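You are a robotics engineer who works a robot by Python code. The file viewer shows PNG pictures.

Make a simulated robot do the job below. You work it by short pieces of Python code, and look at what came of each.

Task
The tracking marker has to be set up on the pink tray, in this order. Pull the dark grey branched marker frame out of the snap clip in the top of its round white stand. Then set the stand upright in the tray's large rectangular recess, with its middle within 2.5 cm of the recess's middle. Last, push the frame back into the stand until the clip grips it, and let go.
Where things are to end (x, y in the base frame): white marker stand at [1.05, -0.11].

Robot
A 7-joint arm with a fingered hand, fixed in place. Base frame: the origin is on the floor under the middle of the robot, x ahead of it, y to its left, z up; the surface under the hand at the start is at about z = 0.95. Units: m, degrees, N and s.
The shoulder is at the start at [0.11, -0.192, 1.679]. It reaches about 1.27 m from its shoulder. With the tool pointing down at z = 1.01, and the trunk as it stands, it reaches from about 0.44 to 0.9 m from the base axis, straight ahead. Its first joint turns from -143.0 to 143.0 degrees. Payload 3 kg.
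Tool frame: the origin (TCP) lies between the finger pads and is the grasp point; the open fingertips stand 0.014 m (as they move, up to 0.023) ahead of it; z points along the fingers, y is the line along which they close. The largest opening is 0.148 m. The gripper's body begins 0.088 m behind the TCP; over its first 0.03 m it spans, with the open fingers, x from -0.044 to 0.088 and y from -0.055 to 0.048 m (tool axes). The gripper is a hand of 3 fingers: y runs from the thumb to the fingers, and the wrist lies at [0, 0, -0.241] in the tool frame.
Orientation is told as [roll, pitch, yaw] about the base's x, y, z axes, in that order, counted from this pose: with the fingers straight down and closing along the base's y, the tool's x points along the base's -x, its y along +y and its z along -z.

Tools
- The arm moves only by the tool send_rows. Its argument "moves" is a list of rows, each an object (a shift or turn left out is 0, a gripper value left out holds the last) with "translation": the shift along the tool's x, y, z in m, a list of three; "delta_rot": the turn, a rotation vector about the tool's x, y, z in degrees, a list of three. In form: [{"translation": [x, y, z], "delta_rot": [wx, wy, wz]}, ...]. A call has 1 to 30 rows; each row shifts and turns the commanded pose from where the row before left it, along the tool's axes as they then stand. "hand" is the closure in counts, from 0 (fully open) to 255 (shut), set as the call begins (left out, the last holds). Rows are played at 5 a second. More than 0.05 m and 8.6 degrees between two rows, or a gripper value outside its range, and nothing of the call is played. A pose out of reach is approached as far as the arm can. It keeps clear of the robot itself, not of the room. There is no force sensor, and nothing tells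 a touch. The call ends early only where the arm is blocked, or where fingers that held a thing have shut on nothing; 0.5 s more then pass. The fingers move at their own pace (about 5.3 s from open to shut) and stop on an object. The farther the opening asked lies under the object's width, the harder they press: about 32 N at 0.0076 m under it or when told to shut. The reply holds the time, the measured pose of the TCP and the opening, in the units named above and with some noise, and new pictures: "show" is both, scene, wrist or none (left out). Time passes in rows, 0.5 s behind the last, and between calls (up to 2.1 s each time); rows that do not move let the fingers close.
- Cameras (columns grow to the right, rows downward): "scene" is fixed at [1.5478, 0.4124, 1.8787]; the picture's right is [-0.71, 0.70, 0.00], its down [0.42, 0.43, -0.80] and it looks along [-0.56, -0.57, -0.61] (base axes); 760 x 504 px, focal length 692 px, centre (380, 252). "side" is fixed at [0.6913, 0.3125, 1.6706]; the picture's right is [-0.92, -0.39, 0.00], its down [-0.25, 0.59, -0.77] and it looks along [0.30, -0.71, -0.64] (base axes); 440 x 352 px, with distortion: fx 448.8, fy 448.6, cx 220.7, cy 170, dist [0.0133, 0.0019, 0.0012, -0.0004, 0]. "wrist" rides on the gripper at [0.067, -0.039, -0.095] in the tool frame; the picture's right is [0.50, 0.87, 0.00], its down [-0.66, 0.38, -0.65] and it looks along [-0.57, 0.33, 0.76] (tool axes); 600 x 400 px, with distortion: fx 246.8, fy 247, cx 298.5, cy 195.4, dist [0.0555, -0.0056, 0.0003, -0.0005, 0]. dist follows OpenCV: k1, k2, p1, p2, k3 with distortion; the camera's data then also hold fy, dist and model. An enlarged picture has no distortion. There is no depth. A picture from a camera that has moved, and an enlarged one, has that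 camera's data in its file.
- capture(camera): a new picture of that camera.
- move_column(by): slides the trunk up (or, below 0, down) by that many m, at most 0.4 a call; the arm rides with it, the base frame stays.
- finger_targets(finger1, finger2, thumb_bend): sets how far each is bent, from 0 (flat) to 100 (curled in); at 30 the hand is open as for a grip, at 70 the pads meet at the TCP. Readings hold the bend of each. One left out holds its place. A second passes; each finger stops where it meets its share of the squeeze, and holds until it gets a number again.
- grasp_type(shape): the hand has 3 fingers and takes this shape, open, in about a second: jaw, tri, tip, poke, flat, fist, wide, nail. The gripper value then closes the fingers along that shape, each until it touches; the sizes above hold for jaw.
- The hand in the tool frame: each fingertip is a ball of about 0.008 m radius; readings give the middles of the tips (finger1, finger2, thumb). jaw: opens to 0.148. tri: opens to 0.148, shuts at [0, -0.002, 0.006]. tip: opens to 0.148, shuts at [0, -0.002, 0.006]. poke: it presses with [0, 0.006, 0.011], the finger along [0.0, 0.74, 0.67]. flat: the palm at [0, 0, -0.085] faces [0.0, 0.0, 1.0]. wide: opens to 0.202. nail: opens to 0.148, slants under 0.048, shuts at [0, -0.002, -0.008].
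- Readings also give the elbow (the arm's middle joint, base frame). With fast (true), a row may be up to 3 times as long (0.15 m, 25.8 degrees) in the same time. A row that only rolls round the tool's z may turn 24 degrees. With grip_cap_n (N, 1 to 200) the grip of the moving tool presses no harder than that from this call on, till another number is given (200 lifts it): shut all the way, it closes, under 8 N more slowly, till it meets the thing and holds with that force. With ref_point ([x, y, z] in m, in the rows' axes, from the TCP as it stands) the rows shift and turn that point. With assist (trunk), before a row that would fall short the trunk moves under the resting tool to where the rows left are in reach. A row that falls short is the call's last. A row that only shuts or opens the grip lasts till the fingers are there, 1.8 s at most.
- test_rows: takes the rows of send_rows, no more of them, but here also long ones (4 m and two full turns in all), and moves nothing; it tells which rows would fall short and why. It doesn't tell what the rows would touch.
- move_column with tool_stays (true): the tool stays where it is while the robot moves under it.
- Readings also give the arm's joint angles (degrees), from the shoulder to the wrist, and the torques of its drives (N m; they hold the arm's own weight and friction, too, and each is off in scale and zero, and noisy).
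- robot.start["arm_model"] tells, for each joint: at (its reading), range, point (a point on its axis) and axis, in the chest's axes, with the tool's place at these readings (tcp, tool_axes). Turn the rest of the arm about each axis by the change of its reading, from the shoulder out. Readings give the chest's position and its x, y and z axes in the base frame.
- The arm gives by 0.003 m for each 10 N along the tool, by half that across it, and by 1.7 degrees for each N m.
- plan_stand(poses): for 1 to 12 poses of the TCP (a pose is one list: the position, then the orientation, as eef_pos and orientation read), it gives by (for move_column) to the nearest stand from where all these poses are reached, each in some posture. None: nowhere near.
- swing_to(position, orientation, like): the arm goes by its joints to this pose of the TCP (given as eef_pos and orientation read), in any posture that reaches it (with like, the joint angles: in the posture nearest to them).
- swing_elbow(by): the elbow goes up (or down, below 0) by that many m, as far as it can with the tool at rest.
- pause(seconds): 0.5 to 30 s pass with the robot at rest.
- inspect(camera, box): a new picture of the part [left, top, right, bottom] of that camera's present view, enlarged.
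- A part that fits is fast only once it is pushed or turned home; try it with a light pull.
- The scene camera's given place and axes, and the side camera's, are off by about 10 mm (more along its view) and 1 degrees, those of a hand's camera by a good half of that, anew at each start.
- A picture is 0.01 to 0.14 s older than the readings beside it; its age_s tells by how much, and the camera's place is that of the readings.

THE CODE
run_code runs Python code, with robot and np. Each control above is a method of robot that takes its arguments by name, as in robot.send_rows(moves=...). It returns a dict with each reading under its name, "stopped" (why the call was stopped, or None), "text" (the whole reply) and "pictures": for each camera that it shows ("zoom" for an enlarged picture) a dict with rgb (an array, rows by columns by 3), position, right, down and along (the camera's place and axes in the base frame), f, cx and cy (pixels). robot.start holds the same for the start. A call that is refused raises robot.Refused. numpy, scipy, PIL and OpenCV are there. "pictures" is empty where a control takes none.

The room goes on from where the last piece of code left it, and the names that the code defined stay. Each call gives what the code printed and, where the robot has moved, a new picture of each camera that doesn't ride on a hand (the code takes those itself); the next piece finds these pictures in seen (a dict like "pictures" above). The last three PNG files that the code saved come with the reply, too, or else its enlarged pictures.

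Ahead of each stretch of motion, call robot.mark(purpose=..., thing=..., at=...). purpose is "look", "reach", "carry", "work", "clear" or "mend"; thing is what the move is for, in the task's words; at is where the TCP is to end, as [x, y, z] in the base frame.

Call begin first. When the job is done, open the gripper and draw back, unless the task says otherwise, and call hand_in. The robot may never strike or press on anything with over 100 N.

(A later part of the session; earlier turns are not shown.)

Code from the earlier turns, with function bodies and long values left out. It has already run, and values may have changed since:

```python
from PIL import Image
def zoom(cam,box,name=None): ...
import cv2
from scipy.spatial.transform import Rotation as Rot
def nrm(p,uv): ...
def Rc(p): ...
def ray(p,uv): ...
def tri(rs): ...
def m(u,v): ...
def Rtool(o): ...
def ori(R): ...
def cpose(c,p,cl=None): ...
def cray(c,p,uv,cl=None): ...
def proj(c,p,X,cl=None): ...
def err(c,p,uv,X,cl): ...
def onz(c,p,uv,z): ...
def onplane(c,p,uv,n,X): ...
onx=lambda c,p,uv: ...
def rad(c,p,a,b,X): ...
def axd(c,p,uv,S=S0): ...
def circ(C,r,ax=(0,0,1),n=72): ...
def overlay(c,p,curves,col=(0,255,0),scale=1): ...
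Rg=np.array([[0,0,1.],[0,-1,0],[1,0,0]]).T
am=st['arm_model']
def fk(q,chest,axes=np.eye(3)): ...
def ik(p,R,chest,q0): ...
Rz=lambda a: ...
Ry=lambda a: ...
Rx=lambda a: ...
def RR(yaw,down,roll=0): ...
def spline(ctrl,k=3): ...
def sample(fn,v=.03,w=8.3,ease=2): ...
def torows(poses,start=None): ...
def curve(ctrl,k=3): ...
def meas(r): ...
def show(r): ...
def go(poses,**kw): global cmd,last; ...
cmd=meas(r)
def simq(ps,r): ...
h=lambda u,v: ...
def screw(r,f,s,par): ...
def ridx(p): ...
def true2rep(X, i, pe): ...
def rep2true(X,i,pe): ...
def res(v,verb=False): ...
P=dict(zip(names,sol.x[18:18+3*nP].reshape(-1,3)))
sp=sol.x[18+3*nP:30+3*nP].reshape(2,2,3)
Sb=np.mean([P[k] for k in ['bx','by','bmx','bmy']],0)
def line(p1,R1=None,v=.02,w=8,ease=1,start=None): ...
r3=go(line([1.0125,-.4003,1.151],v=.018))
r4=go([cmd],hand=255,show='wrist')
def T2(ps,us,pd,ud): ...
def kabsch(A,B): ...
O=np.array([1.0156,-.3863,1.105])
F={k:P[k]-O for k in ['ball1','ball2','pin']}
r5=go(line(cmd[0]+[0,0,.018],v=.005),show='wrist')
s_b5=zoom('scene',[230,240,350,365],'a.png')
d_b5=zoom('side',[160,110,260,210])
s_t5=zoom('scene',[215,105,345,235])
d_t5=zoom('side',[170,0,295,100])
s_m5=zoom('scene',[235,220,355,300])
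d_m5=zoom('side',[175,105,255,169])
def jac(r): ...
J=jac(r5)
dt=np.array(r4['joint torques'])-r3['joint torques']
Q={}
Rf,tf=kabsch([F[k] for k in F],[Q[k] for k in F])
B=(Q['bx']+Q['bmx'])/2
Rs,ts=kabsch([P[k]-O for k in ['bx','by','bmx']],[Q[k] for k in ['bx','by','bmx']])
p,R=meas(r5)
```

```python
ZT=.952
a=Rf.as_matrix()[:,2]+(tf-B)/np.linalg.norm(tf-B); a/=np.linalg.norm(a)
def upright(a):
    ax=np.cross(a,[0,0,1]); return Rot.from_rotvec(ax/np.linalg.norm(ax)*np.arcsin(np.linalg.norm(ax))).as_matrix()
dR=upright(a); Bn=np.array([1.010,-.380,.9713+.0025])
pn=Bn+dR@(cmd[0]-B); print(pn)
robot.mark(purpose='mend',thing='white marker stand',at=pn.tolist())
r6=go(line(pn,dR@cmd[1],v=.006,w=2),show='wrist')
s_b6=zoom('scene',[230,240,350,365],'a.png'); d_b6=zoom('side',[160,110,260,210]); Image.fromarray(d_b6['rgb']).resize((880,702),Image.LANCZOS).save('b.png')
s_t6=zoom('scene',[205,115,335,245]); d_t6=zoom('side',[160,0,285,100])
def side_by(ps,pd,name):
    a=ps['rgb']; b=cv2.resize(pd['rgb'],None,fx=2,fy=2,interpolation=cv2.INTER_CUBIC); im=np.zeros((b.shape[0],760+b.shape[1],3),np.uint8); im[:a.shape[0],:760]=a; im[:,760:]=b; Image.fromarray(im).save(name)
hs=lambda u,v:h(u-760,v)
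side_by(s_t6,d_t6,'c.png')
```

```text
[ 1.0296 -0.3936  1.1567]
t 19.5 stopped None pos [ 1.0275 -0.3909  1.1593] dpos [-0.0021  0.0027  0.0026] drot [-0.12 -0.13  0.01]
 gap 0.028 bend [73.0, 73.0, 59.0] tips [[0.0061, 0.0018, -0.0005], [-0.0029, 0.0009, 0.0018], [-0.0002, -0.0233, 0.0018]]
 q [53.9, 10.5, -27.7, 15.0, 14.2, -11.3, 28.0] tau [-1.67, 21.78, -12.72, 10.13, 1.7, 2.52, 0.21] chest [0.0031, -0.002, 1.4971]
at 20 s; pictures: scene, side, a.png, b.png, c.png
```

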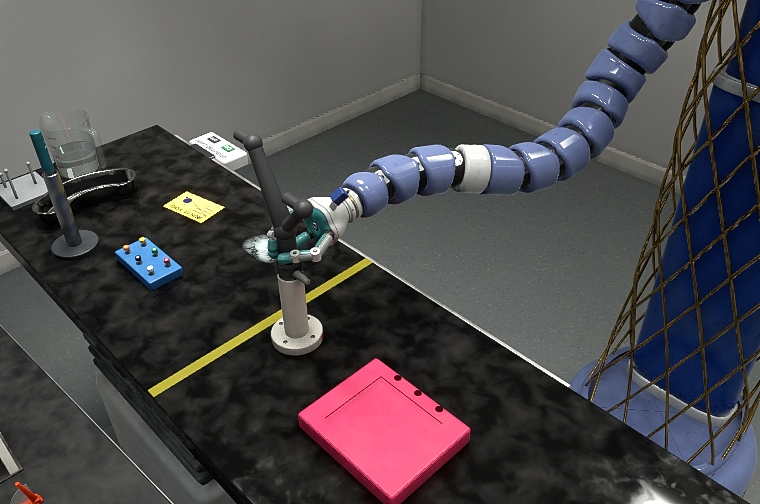

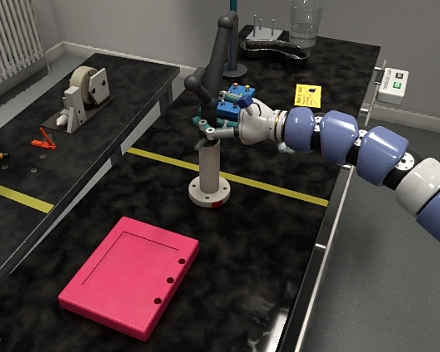

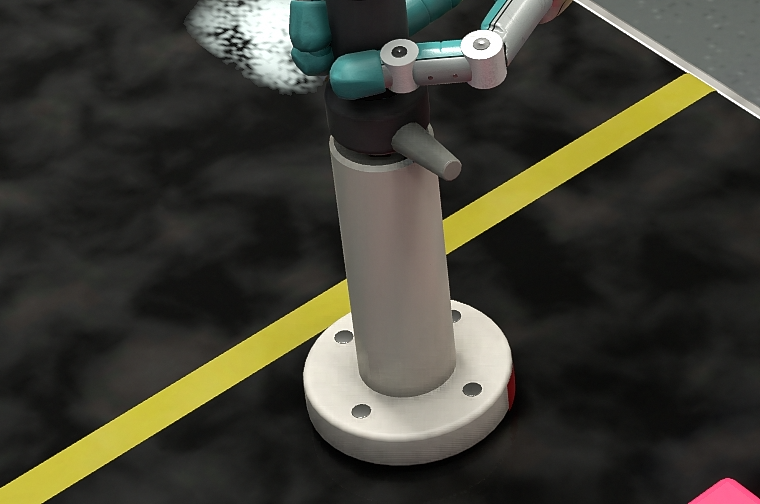

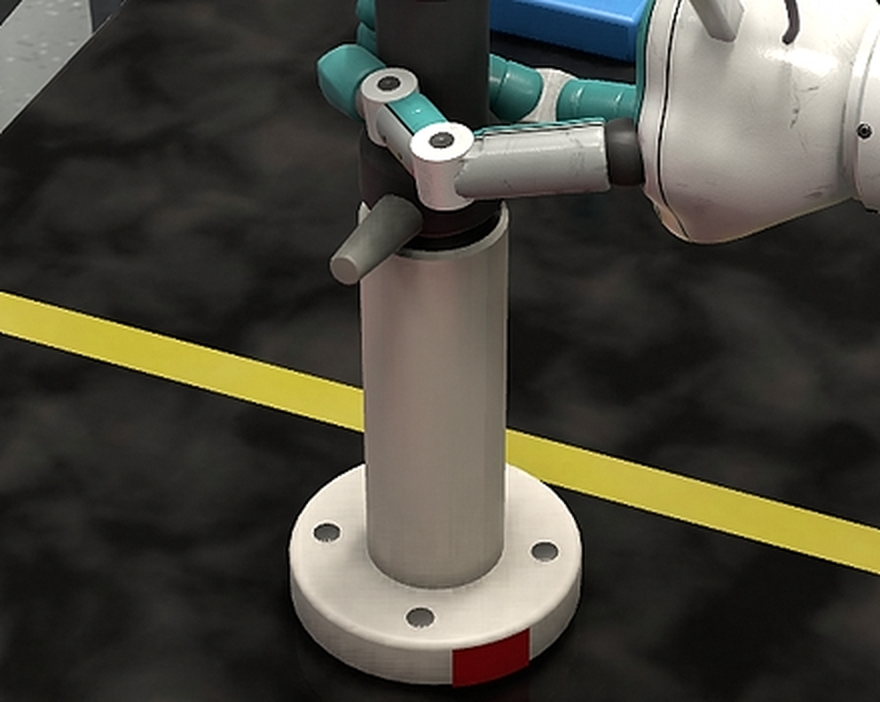

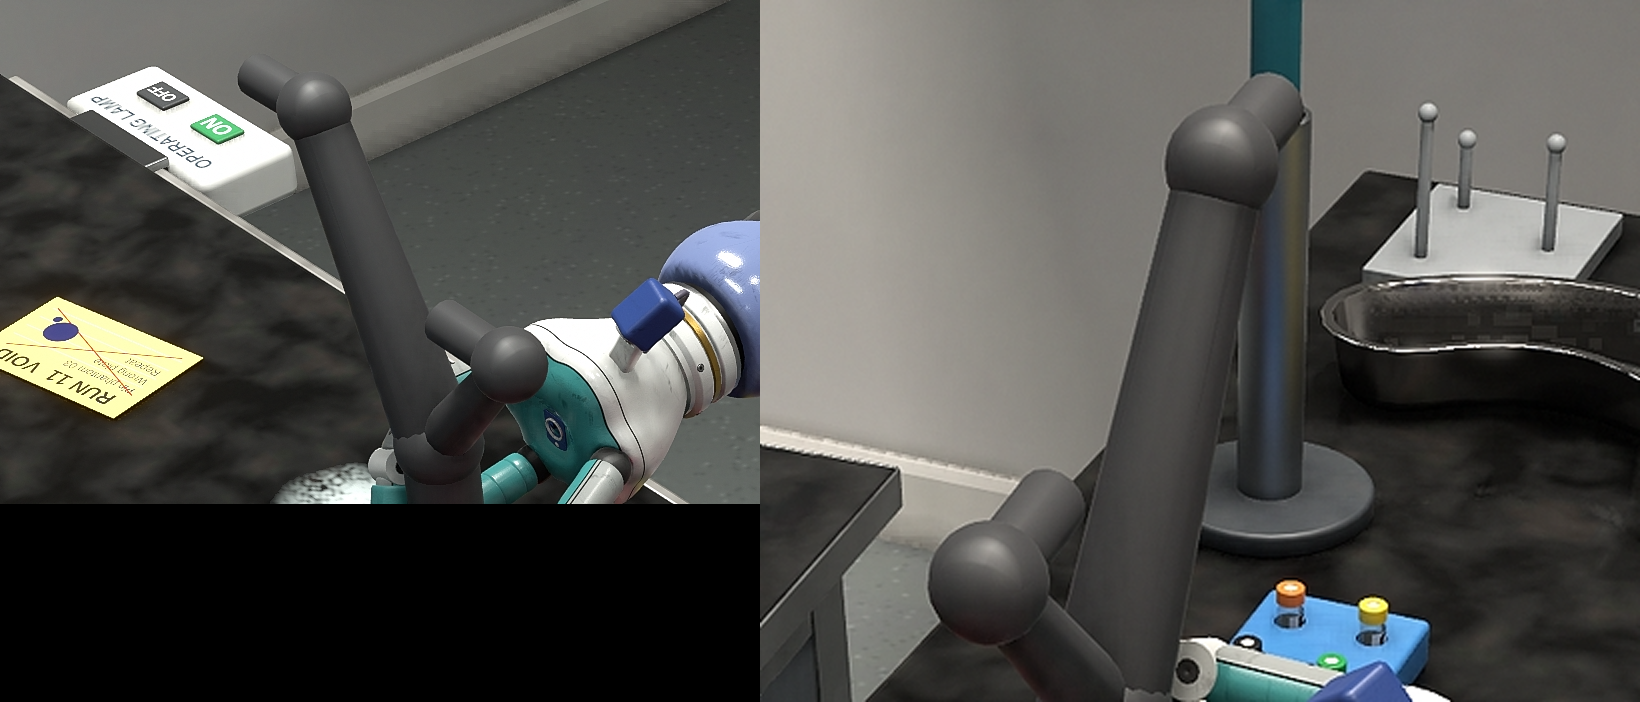

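```python
Q={}
for k,a in dict(ball1=(s_t6,(314,106),d_t6,hs(1222,159)),ball2=(s_t6,(509.5,365),d_t6,hs(988,582)),pin=(s_b6,(453,169.5),d_b6,h(343,270)),bx=(s_b6,(361,411),d_b6,h(326.5,532)),by=(s_b6,(472,389.5),d_b6,h(420,617)),bmx=(s_b6,(451.5,316),d_b6,h(544.5,551))).items():
    Q[k],e=T2(*a); print(k,Q[k],e,Q[k]-P[k])
Rf,tf=kabsch([F[k] for k in F],[Q[k] for k in F]); print(Rf.as_euler('zyx',degrees=True),tf,Rf.as_matrix()[:,2])
B=(Q['bx']+Q['bmx'])/2; print(B,Rf.inv().apply(B-tf),Sb-O)
Rs,ts=kabsch([P[k]-O for k in ['bx','by','bmx']],[Q[k] for k in ['bx','by','bmx']]); print(Rs.as_euler('zyx',degrees=True),ts)
p,R=meas(r6); print('axis pt in tool',R.T@(tf+Rf.apply([0,0,.047])-p))
s_m6=zoom('scene',[230,225,350,305]); d_m6=zoom('side',[172,110,247,170]); side_by(s_m6,d_m6,'a.png')
w_m6=zoom('wrist',[140,230,320,350],'b.png')
```

```text
ball1 [ 1.0033 -0.4511  1.335 ] 0.3 [-0.0124  0.0056  0.0032]
ball2 [ 1.0127 -0.3196  1.2738] 0.2 [-0.0031  0.0064  0.0041]
pin [ 1.0132 -0.3246  1.1241] 0.05 [-0.0023  0.0074  0.0039]
bx [ 1.0454 -0.3678  0.9751] 0.16 [-0.0039  0.0063  0.004 ]
by [ 1.0009 -0.3434  0.9749] 0.15 [-0.0024  0.0092  0.0036]
bmx [ 0.9764 -0.3879  0.9744] 0.07 [-0.0054  0.0106  0.0032]
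[-3.8255 -0.4915  0.4656] [ 1.0098 -0.3787  1.1086] [-0.0086 -0.0081  0.9999]
[ 1.0109 -0.3779  0.9748] [-0.     -0.0003 -0.1339] [ 0.     -0.     -0.1338]
[-3.698  -0.5848  0.2763] [ 1.0096 -0.3785  1.1085]
axis pt in tool [-0.0046 -0.0121 -0.0177]
at 20 s; pictures: a.png, b.png
```

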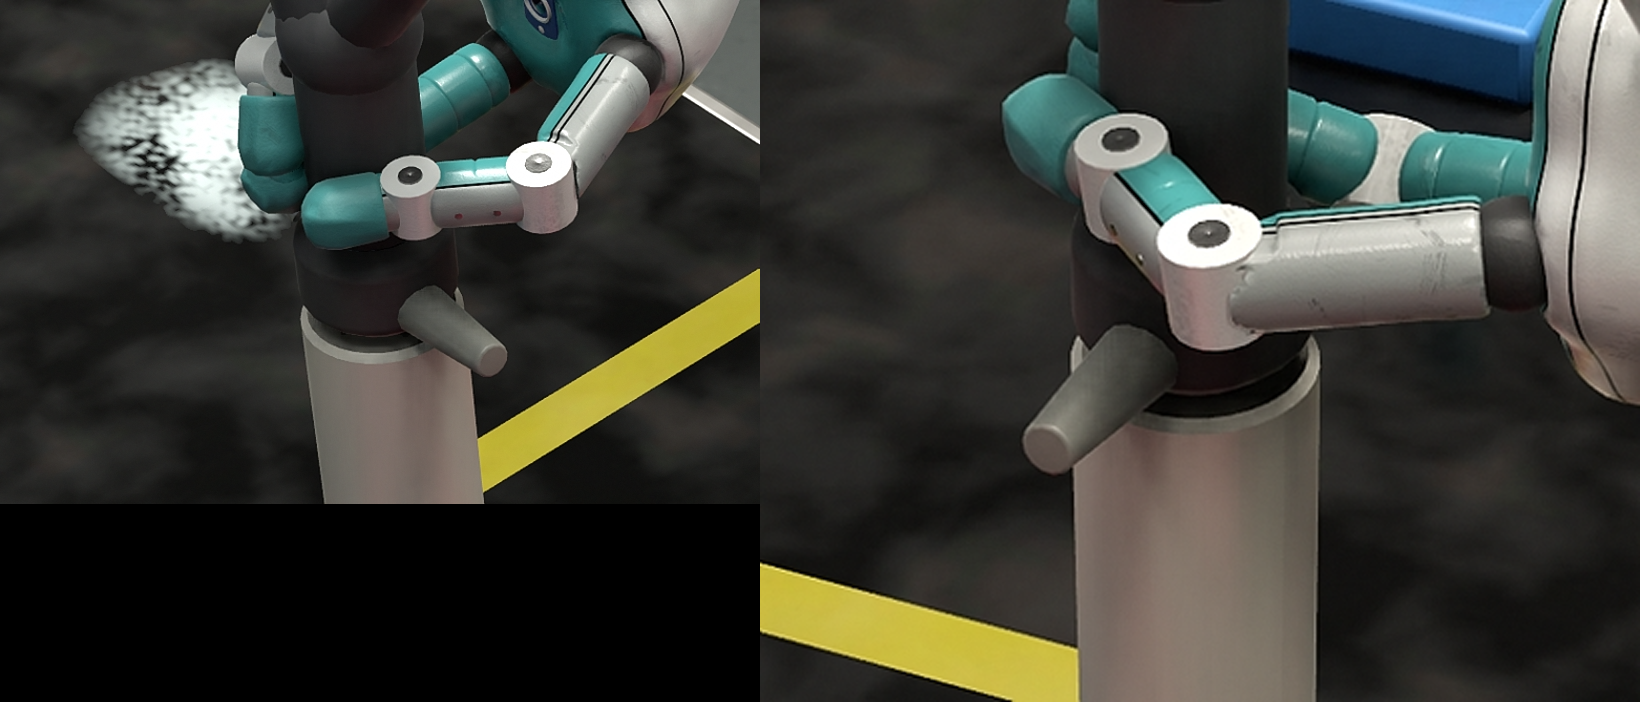

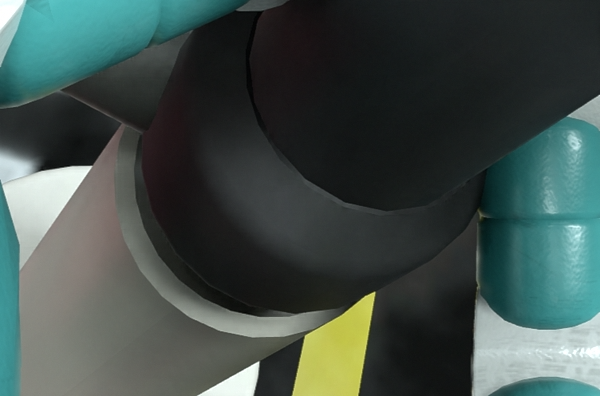

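```python
dR=upright(np.array([-.009,-.006,1])); 
pn=tf+dR@(cmd[0]-tf)+[0.001,0,-.0045]
robot.mark(purpose='mend',thing='white marker stand',at=pn.tolist())
r7=go(line(pn,dR@cmd[1],v=.005))
s_b7=zoom('scene',[230,240,350,365]); d_b7=zoom('side',[160,110,260,210]); side_by(s_b7,d_b7,'a.png')
```

```text
t 20.2 stopped None pos [ 1.0298 -0.3921  1.1557] dpos [-0.0012  0.0012  0.0036] drot [ 0.12 -0.11 -0.  ]
 gap 0.028 bend [73.0, 73.0, 59.0] tips [[0.0061, 0.0018, -0.0005], [-0.0029, 0.0009, 0.0018], [-0.0002, -0.0233, 0.0018]]
 q [54.0, 10.7, -27.7, 14.9, 13.3, -11.3, 28.9] tau [-1.02, 17.37, -10.13, 6.61, 1.17, 1.82, 0.16] chest [0.0028, -0.0018, 1.4972]
at 20 s; pictures: scene, side, a.png
```

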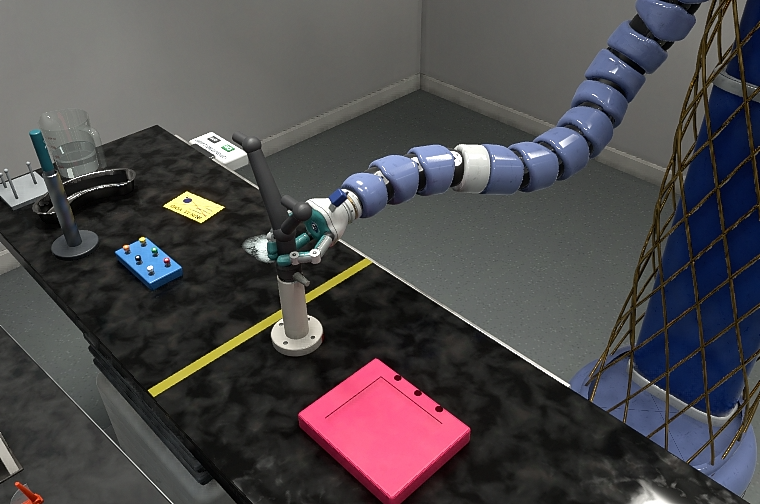

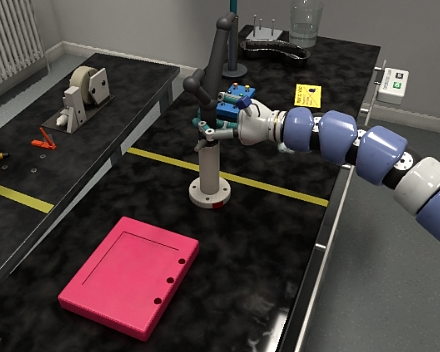

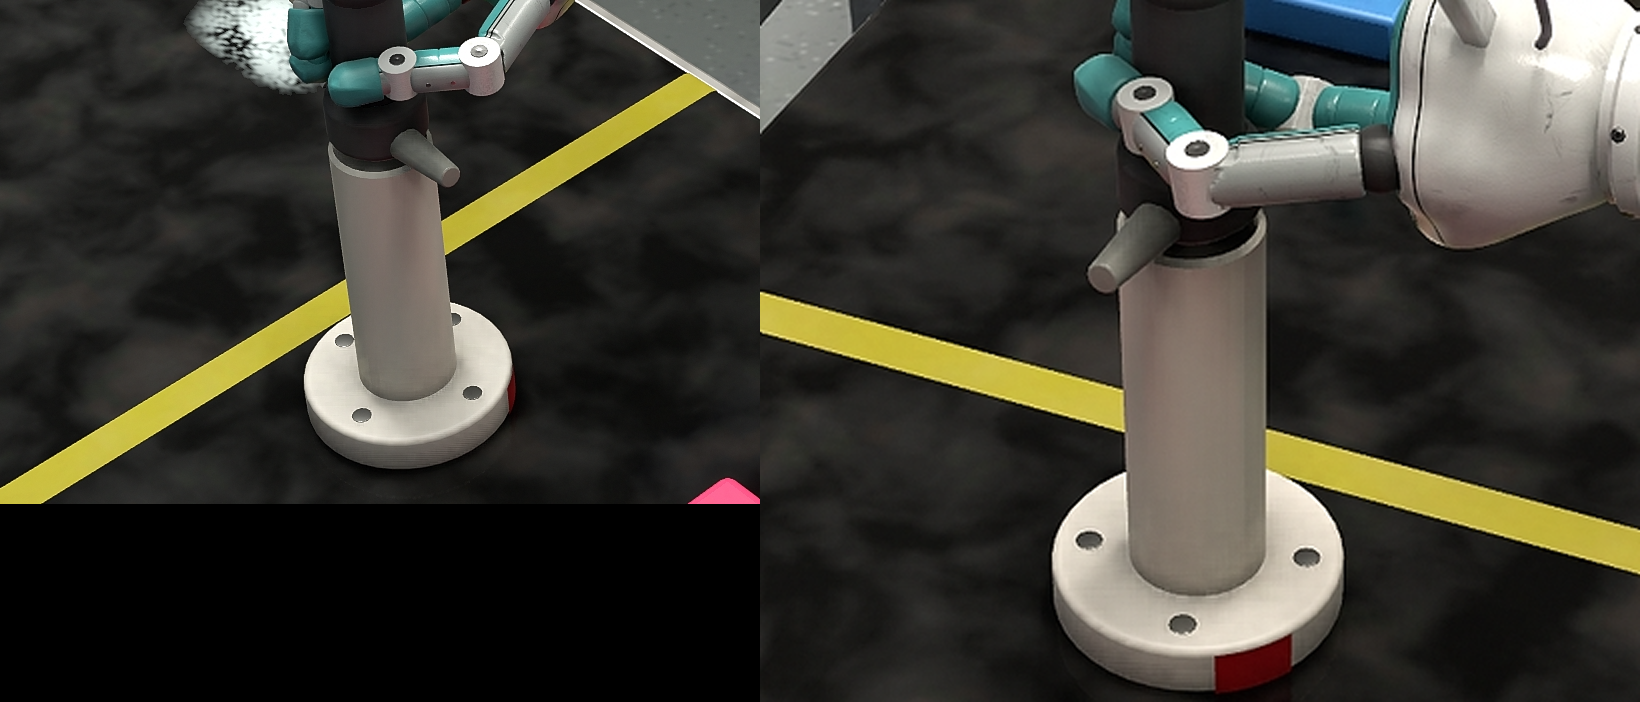

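```python
for k,a in dict(pin=(s_b7,(451.5,176.5),d_b7,hs(1101,279)),bx=(s_b7,(361.5,415),d_b7,hs(1088.5,540)),by=(s_b7,(472.5,393),d_b7,hs(1182,624))).items(): print(k,T2(*a))
r8=go([cmd],hand=70,show='wrist')
s_b8=zoom('scene',[230,240,350,365]); d_b8=zoom('side',[160,110,260,210]); side_by(s_b8,d_b8,'a.png')
Image.fromarray(r8['pictures']['wrist']['rgb']).save('b.png')
```

```text
pin (array([ 1.0141, -0.3249,  1.1205]), np.float64(0.14))
bx (array([ 1.045 , -0.3684,  0.9716]), np.float64(0.09))
by (array([ 1.0005, -0.3438,  0.9718]), np.float64(0.01))
t 21.5 stopped None pos [ 1.0279 -0.3931  1.1556] dpos [-0.0031  0.0002  0.0035] drot [0.08 0.22 0.09]
 gap 0.108 bend [41.0, 41.0, 41.0] tips [[0.0542, 0.0307, 0.0056], [-0.0543, 0.0313, 0.0059], [-0.0001, -0.0611, 0.0062]]
 q [54.0, 10.7, -27.7, 14.9, 12.7, -11.3, 29.3] tau [-1.92, 13.8, -8.29, 2.21, 0.96, 0.42, 0.21] chest [0.0031, -0.0033, 1.4971]
at 22 s; pictures: scene, side, a.png, b.png
```

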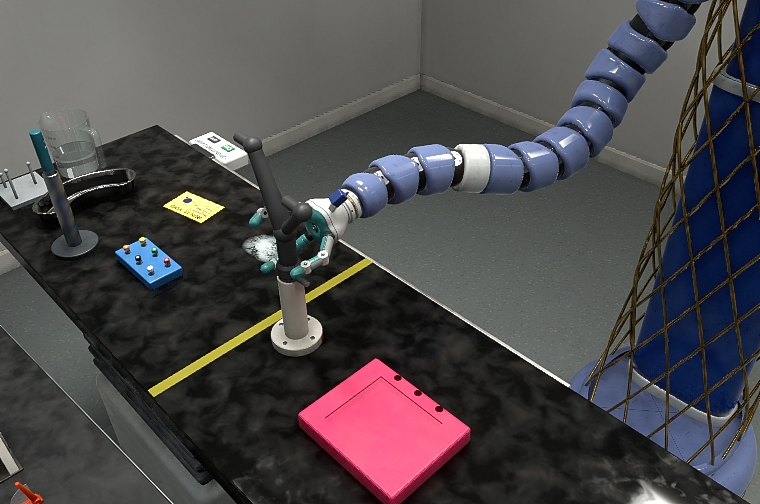

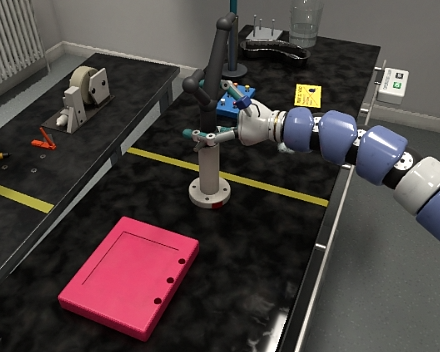

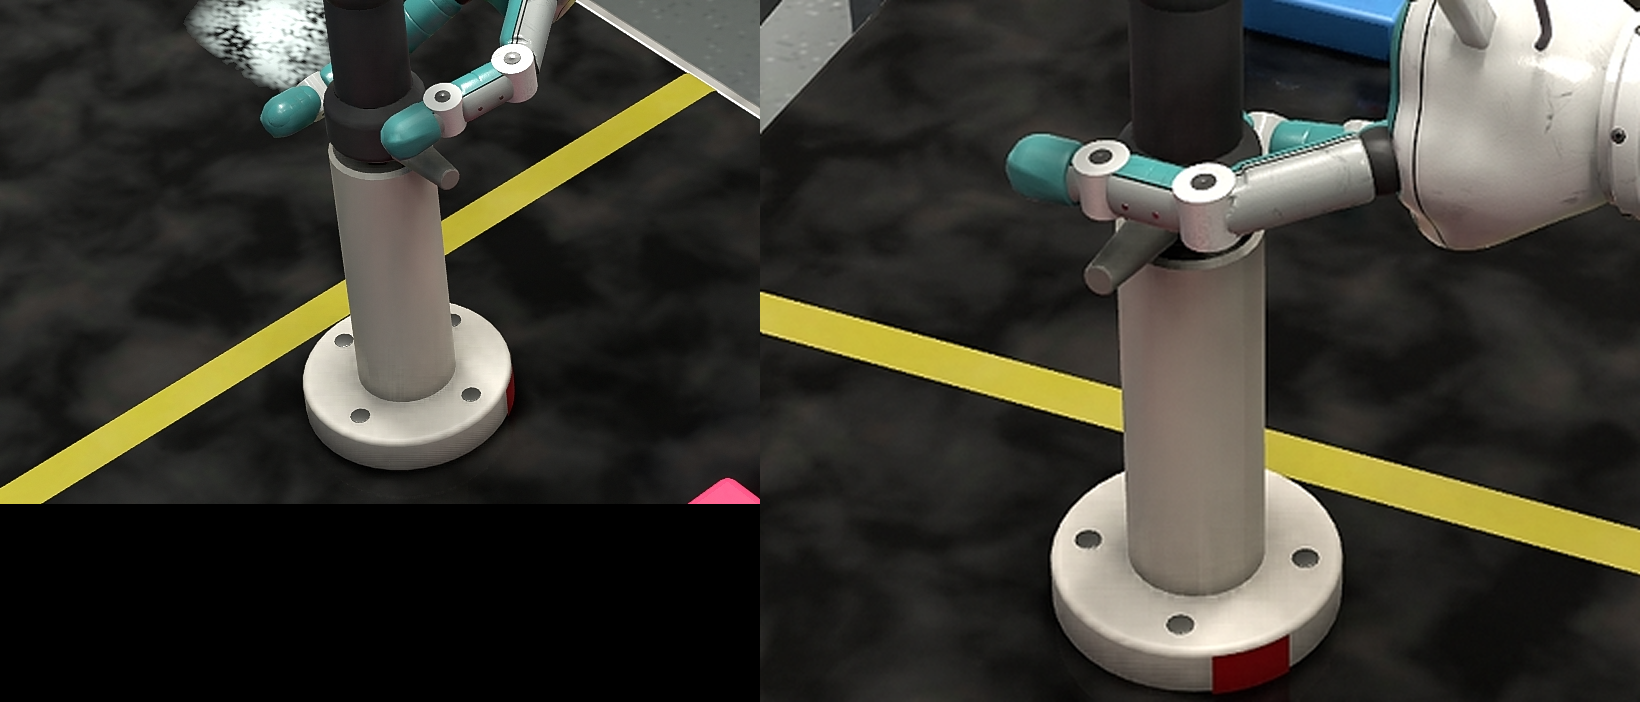

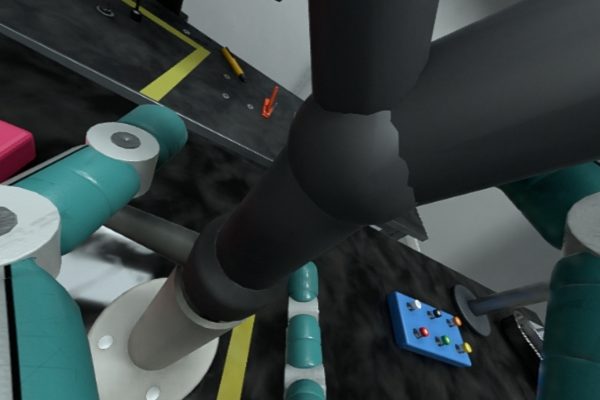

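```python
Q={}
for k,a in dict(pin=(s_b8,(450.5,179),d_b8,hs(1098,280)),bx=(s_b8,(360,415.5),d_b8,hs(1087.5,539)),by=(s_b8,(471,394.5),d_b8,hs(1180,624.5)),bmx=(s_b8,(451,320),d_b8,hs(1305,558))).items():
    Q[k],e=T2(*a); print(k,Q[k],e)
S1=((Q['bx']+Q['bmx'])/2)[:2]; d=Q['pin'][:2]-S1; yaw1=np.degrees(np.arctan2(d[1],d[0]))-90; print(S1,yaw1,np.linalg.norm(d)); print(r8['elbow'])
def seg(a,b,ra,rb,n=12):
    t=np.linspace(0,1,n)[:,None]; return np.c_[np.array(a)*(1-t)+np.array(b)*t,ra*(1-t)+rb*t]
def handsph(rho):
    rho=np.broadcast_to(rho,3); out=[]
    for a,r in zip(np.radians([30,150,270]),rho):
        e=np.array([np.cos(a),np.sin(a),0]); z=np.array([0,0,1.]); xs=[.008,.061,.082]
        tip=r*e+.006*z; j1=np.interp(r,xs,[.025,.066,.078])*e+np.interp(r,xs,[-.009,-.016,-.017])*z; j2=np.interp(r,xs,[.045,.066,.066])*e+np.interp(r,xs,[-.04,-.049,-.049])*z; b=.04*e-.098*z
        out.append(np.vstack([seg(tip,j1,.009,.0115,6),seg(j1,j2,.0115,.013,7),seg(j2,b,.013,.011,8)]))
    out.append(np.array([[0,0,-.125,.05],[.067,-.039,-.105,.022],[0,0,-.18,.04],[0,0,-.24,.05]]))
    return out
HUB=np.array([0,0,.093])
FS=np.vstack([seg([0,0,.03],HUB,.0168,.0168),[[*HUB,.0194]],seg(HUB,F['ball1'],.0165,.012,25),seg(HUB,F['ball2'],.012,.01,18),[[*F['ball1'],.0154]],[[*F['ball2'],.0154]],
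  seg(F['ball1'],F['ball1']+[0,-.04,0],.01,.01,5),seg(F['ball2'],F['ball2']+[0,-.04,0],.01,.01,5),seg([0,.02,.015],[0,.052,.015],.008,.0053,10)])
def dcyl(X,r,z0,z1):
    a=np.hypot(X[:,0],X[:,1])-r; b=np.maximum(z0-X[:,2],X[:,2]-z1); return np.hypot(np.maximum(a,0),np.maximum(b,0))+np.minimum(np.maximum(a,b),0)
def clear(pose,rho,fpose=None,spos=None):
    p,R=pose; out=[]
    for H in handsph(rho):
        X=p+H[:,:3]@R.T; o=[]
        if fpose is not None:
            Y=(X-fpose[0])@fpose[1]; o.append((np.minimum((np.linalg.norm(Y[:,None]-FS[:,:3],axis=2)-FS[:,3]).min(1),dcyl(Y,.0217,.003,.031))-H[:,3]).min())
        if spos is not None:
            Y=X-spos; o.append((np.minimum(dcyl(Y,.0222,-.15,0),dcyl(Y,.0475,-.153,-.1337))-H[:,3]).min())
        out.append(o)
    return (np.array(out).T*1000).round(0).astype(int).tolist()
fp=(np.r_[S1,1.105],Rz(yaw1))
RA=RR(yaw1,10); 
# contact at rho=.073: fingers 0.037 to the side of the axis; upper ball 4 mm past the pin's axis
pA=np.r_[S1,1.0425]+Rz(yaw1)@[.004-.011,.037+.0365,0]-RA@[0,0,.006]; print(pA)
for rho in (.062,.073,.08): print(rho,clear((pA,RA),rho,fp,fp[0]))
def ypr(R):
    M=R@Rg.T; y,p,r=Rot.from_matrix(M).as_euler('ZYX',degrees=True); return np.array([y,p,r])
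a0=ypr(cmd[1]); print(a0,np.abs(RR(*a0)-cmd[1]).max())
pre=pA-.04*RA[:,2]
ps=sample(curve([[*cmd[0],*a0],[*(cmd[0]-.06*cmd[1][:,2]),*a0],[*(cmd[0]-.095*cmd[1][:,2]),*a0],[.935,-.345,1.10,-2,8,-1],[*(pA-.075*RA[:,2]),yaw1,10,0],[*pre,yaw1,10,0]]),v=.025)
for q in ps: print(q[0],clear(q,.062,fp,fp[0]))
print(robot.test_rows(moves=torows(ps))['text']); qq=simq(ps,r8)[-1]; print(qq,fk(qq[:7],np.array(r8['chest position']))[2])
```

```text
pin [ 1.015  -0.3246  1.12  ] 0.04
bx [ 1.0456 -0.3688  0.9715] 0.06
by [ 1.0012 -0.344   0.9712] 0.06
bmx [ 0.9764 -0.3885  0.9711] 0.18
[ 1.011  -0.3786] -4.236112511380881 0.05418828218054671
[0.5067, -0.2792, 1.1404]
[ 1.0035 -0.3044  1.0435]
0.062 [[6, 111, 100, 90], [10, 8, 104, 82]]
0.073 [[-2, 114, 106, 90], [5, 0, 113, 82]]
0.08 [[-7, 114, 108, 90], [4, -6, 117, 82]]
[-0.2091  6.1403 -3.8769] 1.1102230246251565e-16
[ 1.0231 -0.3933  1.153 ] [[4, 20, 13, 46], [97, 18, 42, 60]]
[ 1.0073 -0.3932  1.1546] [[5, 19, 15, 62], [97, 18, 42, 74]]
[ 0.9835 -0.3929  1.1568] [[9, 25, 26, 85], [100, 25, 47, 96]]
[ 0.9598 -0.391   1.1571] [[23, 39, 39, 108], [103, 38, 56, 117]]
[ 0.9419 -0.3815  1.1467] [[37, 49, 56, 123], [96, 47, 65, 130]]
[ 0.9366 -0.3668  1.1288] [[38, 56, 60, 127], [79, 47, 71, 131]]
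[ 0.9348 -0.3514  1.1106] [[38, 67, 68, 131], [63, 47, 81, 132]]
[ 0.9335 -0.3354  1.093 ] [[36, 82, 80, 135], [51, 50, 94, 135]]
[ 0.9339 -0.319   1.0757] [[40, 99, 95, 140], [44, 55, 108, 139]]
[ 0.9429 -0.3049  1.0592] [[39, 112, 106, 138], [39, 42, 116, 136]]
[ 0.9565 -0.3014  1.0523] [[31, 113, 106, 129], [30, 30, 114, 125]]
[ 0.9643 -0.3015  1.0505] [[26, 112, 104, 122], [25, 25, 112, 118]]
every row is in reach
fingertips at the last pose, as now bent (base frame): [[0.975, -0.333, 1.104], [0.957, -0.332, 0.998], [0.973, -0.241, 1.051]]
[ 58.   4. -31.  18.  10. -14.  19.   0.] [[ 0.109  -0.1933  1.5827]
 [ 0.1756 -0.2993  1.4134]
 [ 0.212  -0.3151  1.2609]
 [ 0.4777 -0.212   1.1205]
 [ 0.5366 -0.2652  1.1251]
 [ 0.7263 -0.2738  1.0894]
 [ 0.7853 -0.2763  1.0783]]
at 22 s; pictures: scene, side
```

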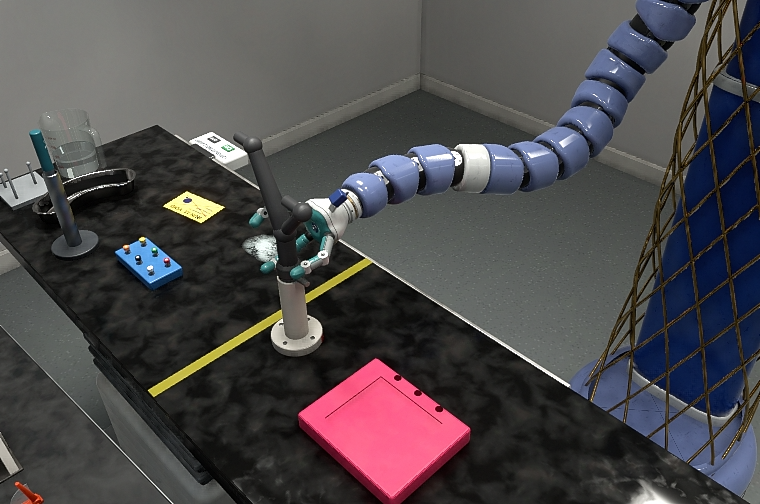

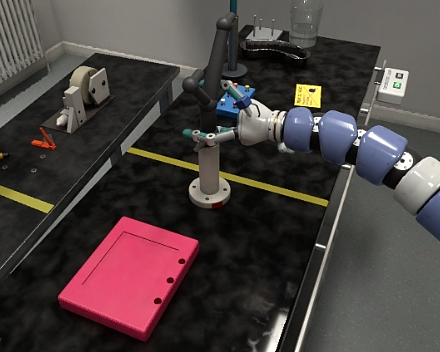

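```python
pAc=pA+[.001,0,-.002]
ps=sample(curve([[*cmd[0],*a0],[*(cmd[0]-.06*cmd[1][:,2]+[0,-.002,-.002]),*a0],[*(cmd[0]-.09*cmd[1][:,2]),*a0],[.942,-.345,1.10,-2,8,-1],[*(pAc-.07*RA[:,2]),yaw1,10,0],[*(pAc-.04*RA[:,2]),yaw1,10,0],[*pAc,yaw1,10,0]]),v=.022,ease=2)
print([min(min(c) for c in clear(q,.062,fp,fp[0])) for q in ps]); t=robot.test_rows(moves=torows(ps))['text']; print(t)
assert 'every row' in t
robot.mark(purpose='reach',thing='dark grey branched marker frame',at=pAc.tolist())
r9=go(ps,show='wrist')
s_b9=zoom('scene',[230,240,380,365]); d_b9=zoom('side',[160,115,280,215]); side_by(s_b9,d_b9,'a.png')
Image.fromarray(r9['pictures']['wrist']['rgb']).resize((1200,800),Image.LANCZOS).save('b.png')
```

```text
[4, 6, 9, 18, 31, 32, 32, 32, 30, 34, 36, 24, 13, 8, 6]
every row is in reach
fingertips at the last pose, as now bent (base frame): [[1.016, -0.336, 1.095], [0.997, -0.334, 0.989], [1.013, -0.243, 1.042]]
t 24.9 stopped None pos [ 1.0003 -0.304   1.0446] dpos [-0.0042  0.0004  0.0031] drot [-0.16 -0.09  0.05]
 gap 0.1078 bend [41.0, 41.0, 41.0] tips [[0.0527, 0.0311, 0.0055], [-0.0532, 0.0307, 0.0051], [-0.0005, -0.0628, 0.0062]]
 q [47.3, 6.7, -28.1, 15.2, 5.1, -7.5, 32.1] tau [-1.68, 10.55, -9.29, 2.19, 0.66, 0.39, 0.25] chest [0.0017, -0.0008, 1.4939]
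at 25 s; pictures: scene, side, a.png, b.png
```

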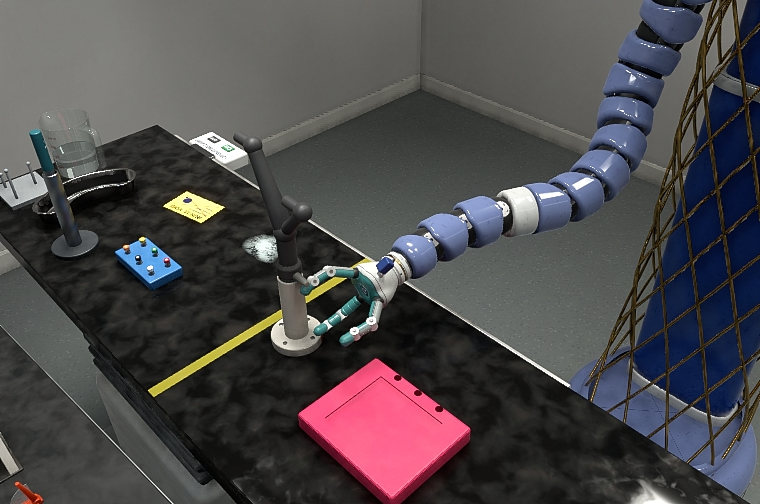

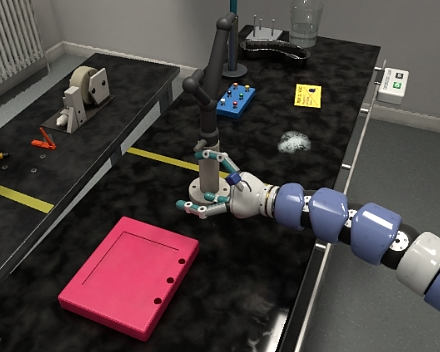

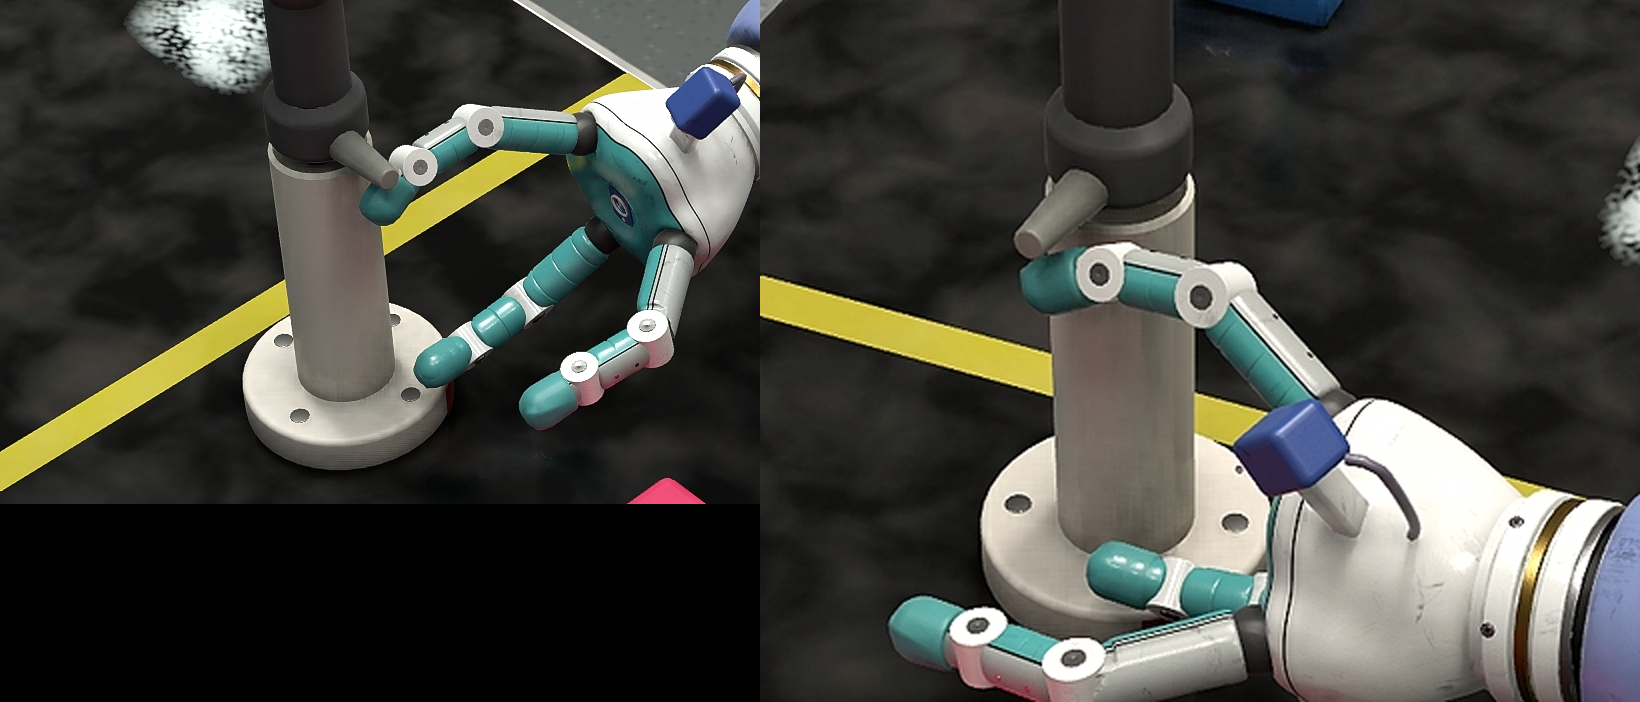

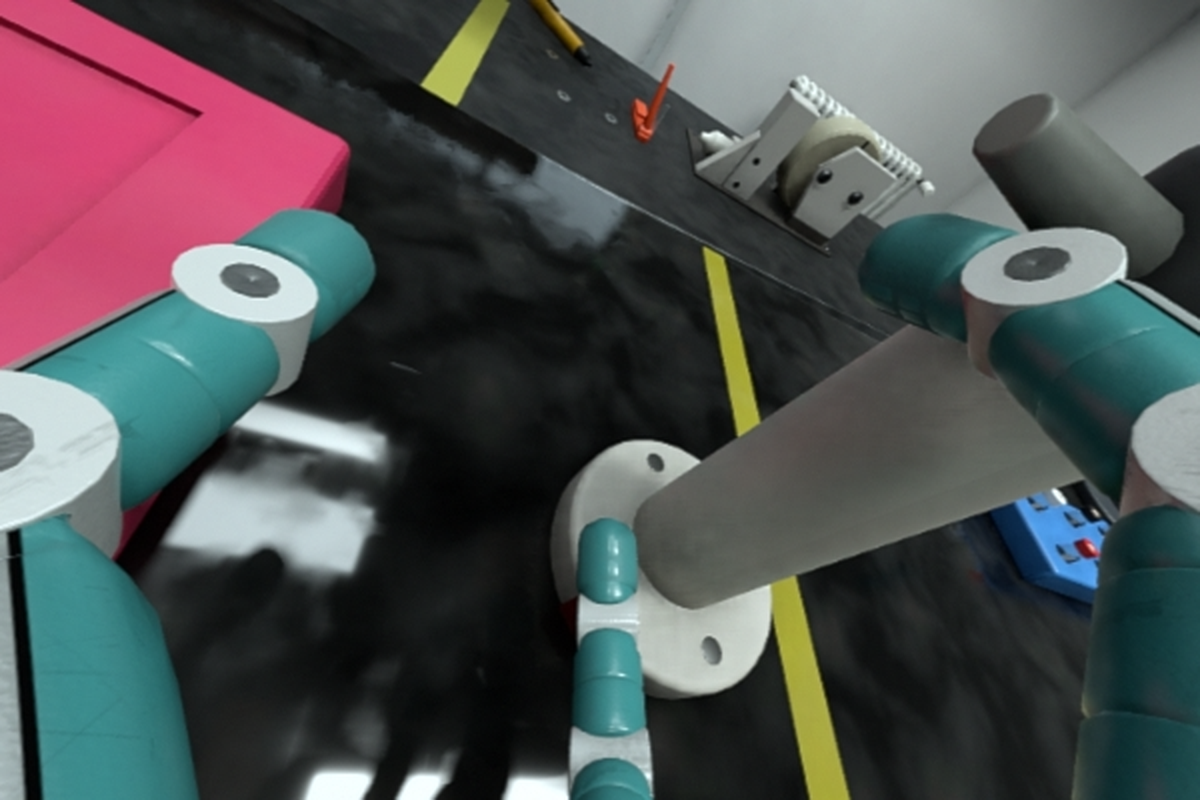

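```python
p,R=meas(r9)
for k,a in enumerate([(s_b9,(378,206),d_b9,hs(1045,285)),(s_b9,(432,368),d_b9,hs(1112,570)),(s_b9,(538,408),d_b9,hs(915,630))]):
    print(T2(*a),p+R@r9['fingertips'][k])
print('screws',T2(s_b9,(421,167),d_b9,hs(1099,274)),screw(r9,0,-1,sp[1,0]),T2(s_b9,(578,367),d_b9,hs(978,625)),screw(r9,2,1,sp[1,0]))
for rho in (.062,.072,.078): print(rho,clear((p,R),rho,fp,fp[0]),[Rz(-yaw1)@(p+R@[s*.866*rho,.5*rho,.006]-np.r_[S1,0]) for s in (1,-1)])
```

```text
(array([ 1.0149, -0.3349,  1.0982]), np.float64(0.51)) [ 1.0125 -0.3359  1.0957]
(array([ 0.9954, -0.3338,  0.9909]), np.float64(0.17)) [ 0.9939 -0.3345  0.9914]
(array([ 1.0126, -0.2393,  1.045 ]), np.float64(0.46)) [ 1.0109 -0.2418  1.0429]
screws (array([ 0.995 , -0.3294,  1.1118]), np.float64(0.01)) [ 0.9945 -0.3287  1.1105] (array([ 0.9917, -0.2374,  1.0561]), np.float64(0.02)) [ 0.9929 -0.2334  1.0571]
0.062 [[6, 111, 100, 92], [11, 10, 105, 85]] [array([-0.001 ,  0.0428,  1.0965]), array([-0.0195,  0.0425,  0.9908])]
0.072 [[-1, 114, 106, 92], [6, 2, 113, 85]] [array([0.0005, 0.0378, 1.1051]), array([-0.0209,  0.0375,  0.9822])]
0.078 [[-6, 115, 108, 92], [5, -3, 118, 85]] [array([0.0014, 0.0348, 1.1102]), array([-0.0218,  0.0345,  0.9771])]
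at 25 s; pictures: none, as the robot has not moved
```

```python
pn=cmd[0]+[.006,-.002,-.002]
robot.mark(purpose='work',thing='dark grey branched marker frame',at=pn.tolist())
r10=go(line(pn,v=.014),hand=35,show='wrist')
def look2(name='a.png',sb=[230,240,380,365],db=[160,115,280,215]):
    s=zoom('scene',sb); d=zoom('side',db); side_by(s,d,name); return s,d
s_b10,d_b10=look2()
Image.fromarray(r10['pictures']['wrist']['rgb']).resize((1200,800),Image.LANCZOS).save('b.png')
```

```text
t 25.7 stopped None pos [ 1.0067 -0.305   1.042 ] dpos [-0.0038  0.0014  0.0025] drot [-0.14 -0.09  0.05]
 gap 0.1262 bend [36.0, 36.0, 36.0] tips [[0.061, 0.0344, 0.007], [-0.0618, 0.0363, 0.0054], [-0.0009, -0.0708, 0.0063]]
 q [47.9, 7.1, -27.9, 14.6, 5.5, -7.1, 32.8] tau [-0.98, 15.58, -10.65, 5.3, 0.8, 1.78, 0.22] chest [0.0017, -0.0006, 1.4938]
at 26 s; pictures: scene, side, a.png, b.png
```

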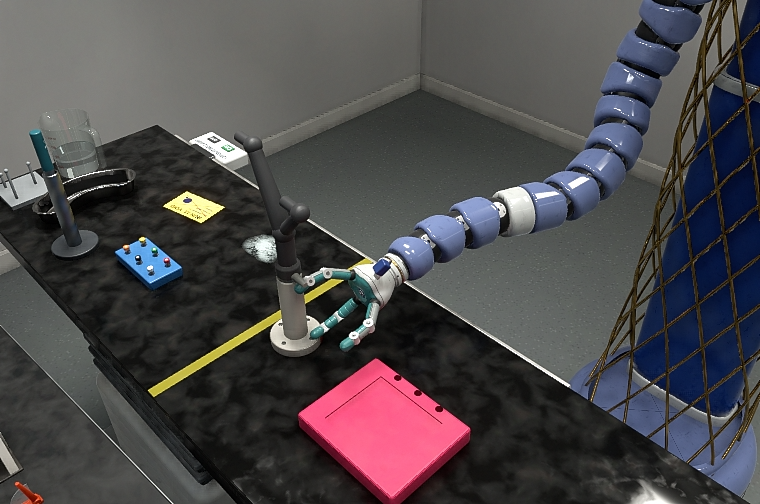

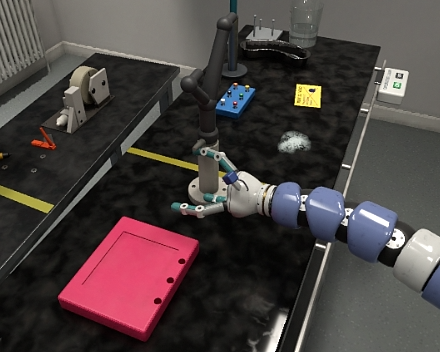

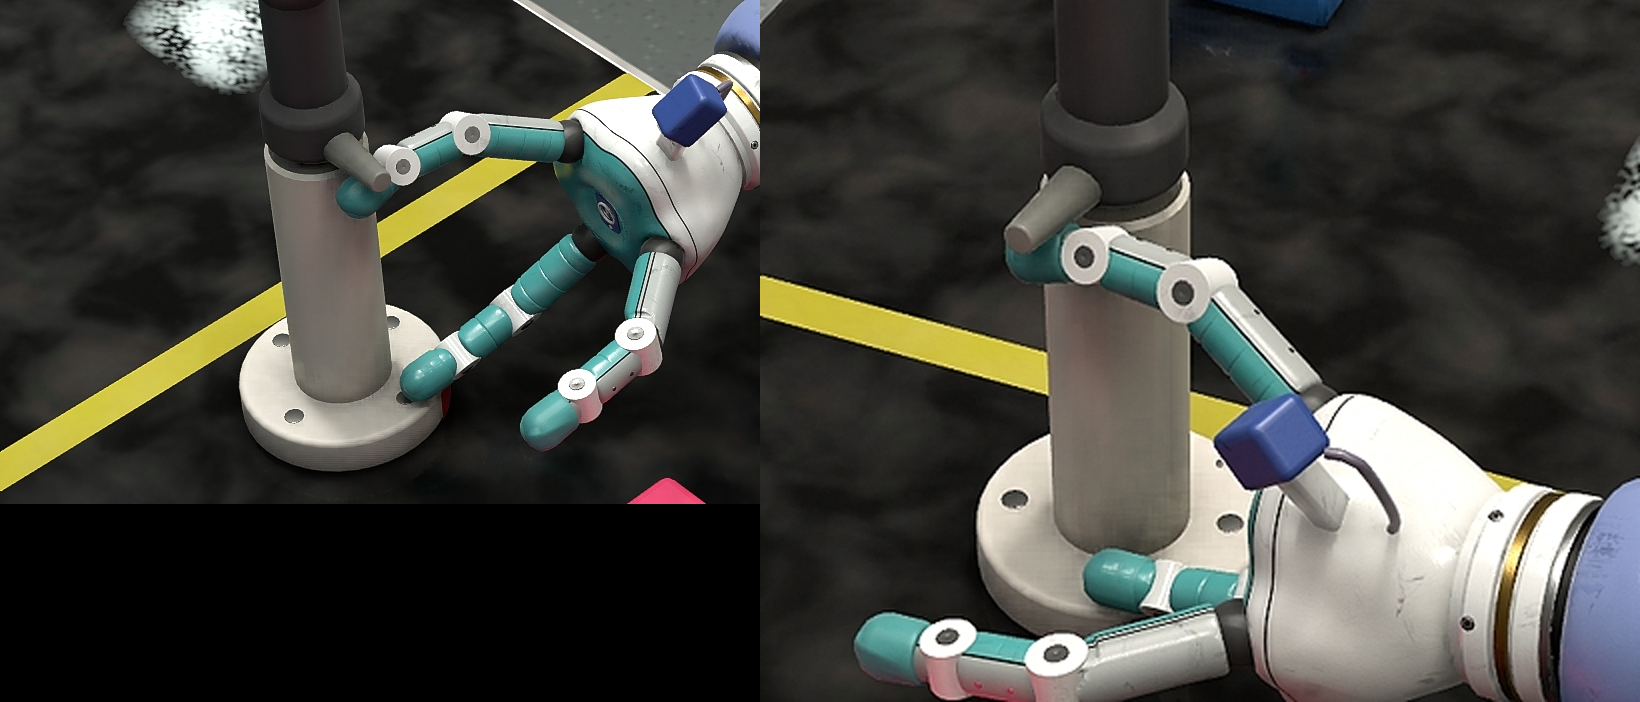

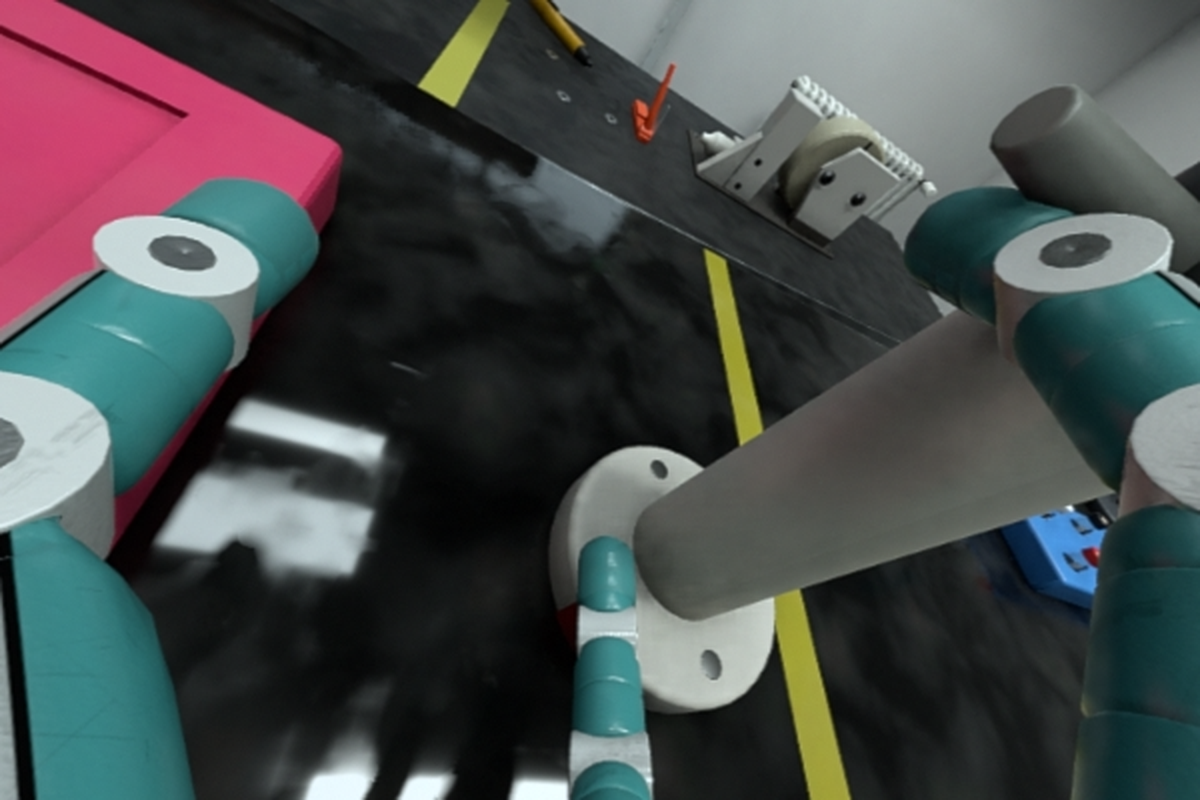

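```python
pn=cmd[0]+[0,.001,-.001]
r11=go(line(pn,v=.014),hand=21,show='wrist')
s_b11,d_b11=look2()
Image.fromarray(r11['pictures']['wrist']['rgb']).resize((1200,800),Image.LANCZOS).save('b.png')
```

```text
t 26.6 stopped None pos [ 1.0079 -0.3034  1.0415] dpos [-0.0026  0.002   0.003 ] drot [-0.06  0.1  -0.06]
 gap 0.1349 bend [34.0, 35.0, 34.0] tips [[0.0627, 0.038, 0.0068], [-0.0617, 0.0377, 0.0068], [0.0002, -0.0757, 0.0063]]
 q [48.0, 7.2, -27.9, 14.4, 5.3, -7.0, 33.0] tau [-1.33, 14.53, -11.38, 5.18, 0.65, 1.76, 0.19] chest [0.0019, -0.0007, 1.4939]
at 27 s; pictures: scene, side, a.png, b.png
```

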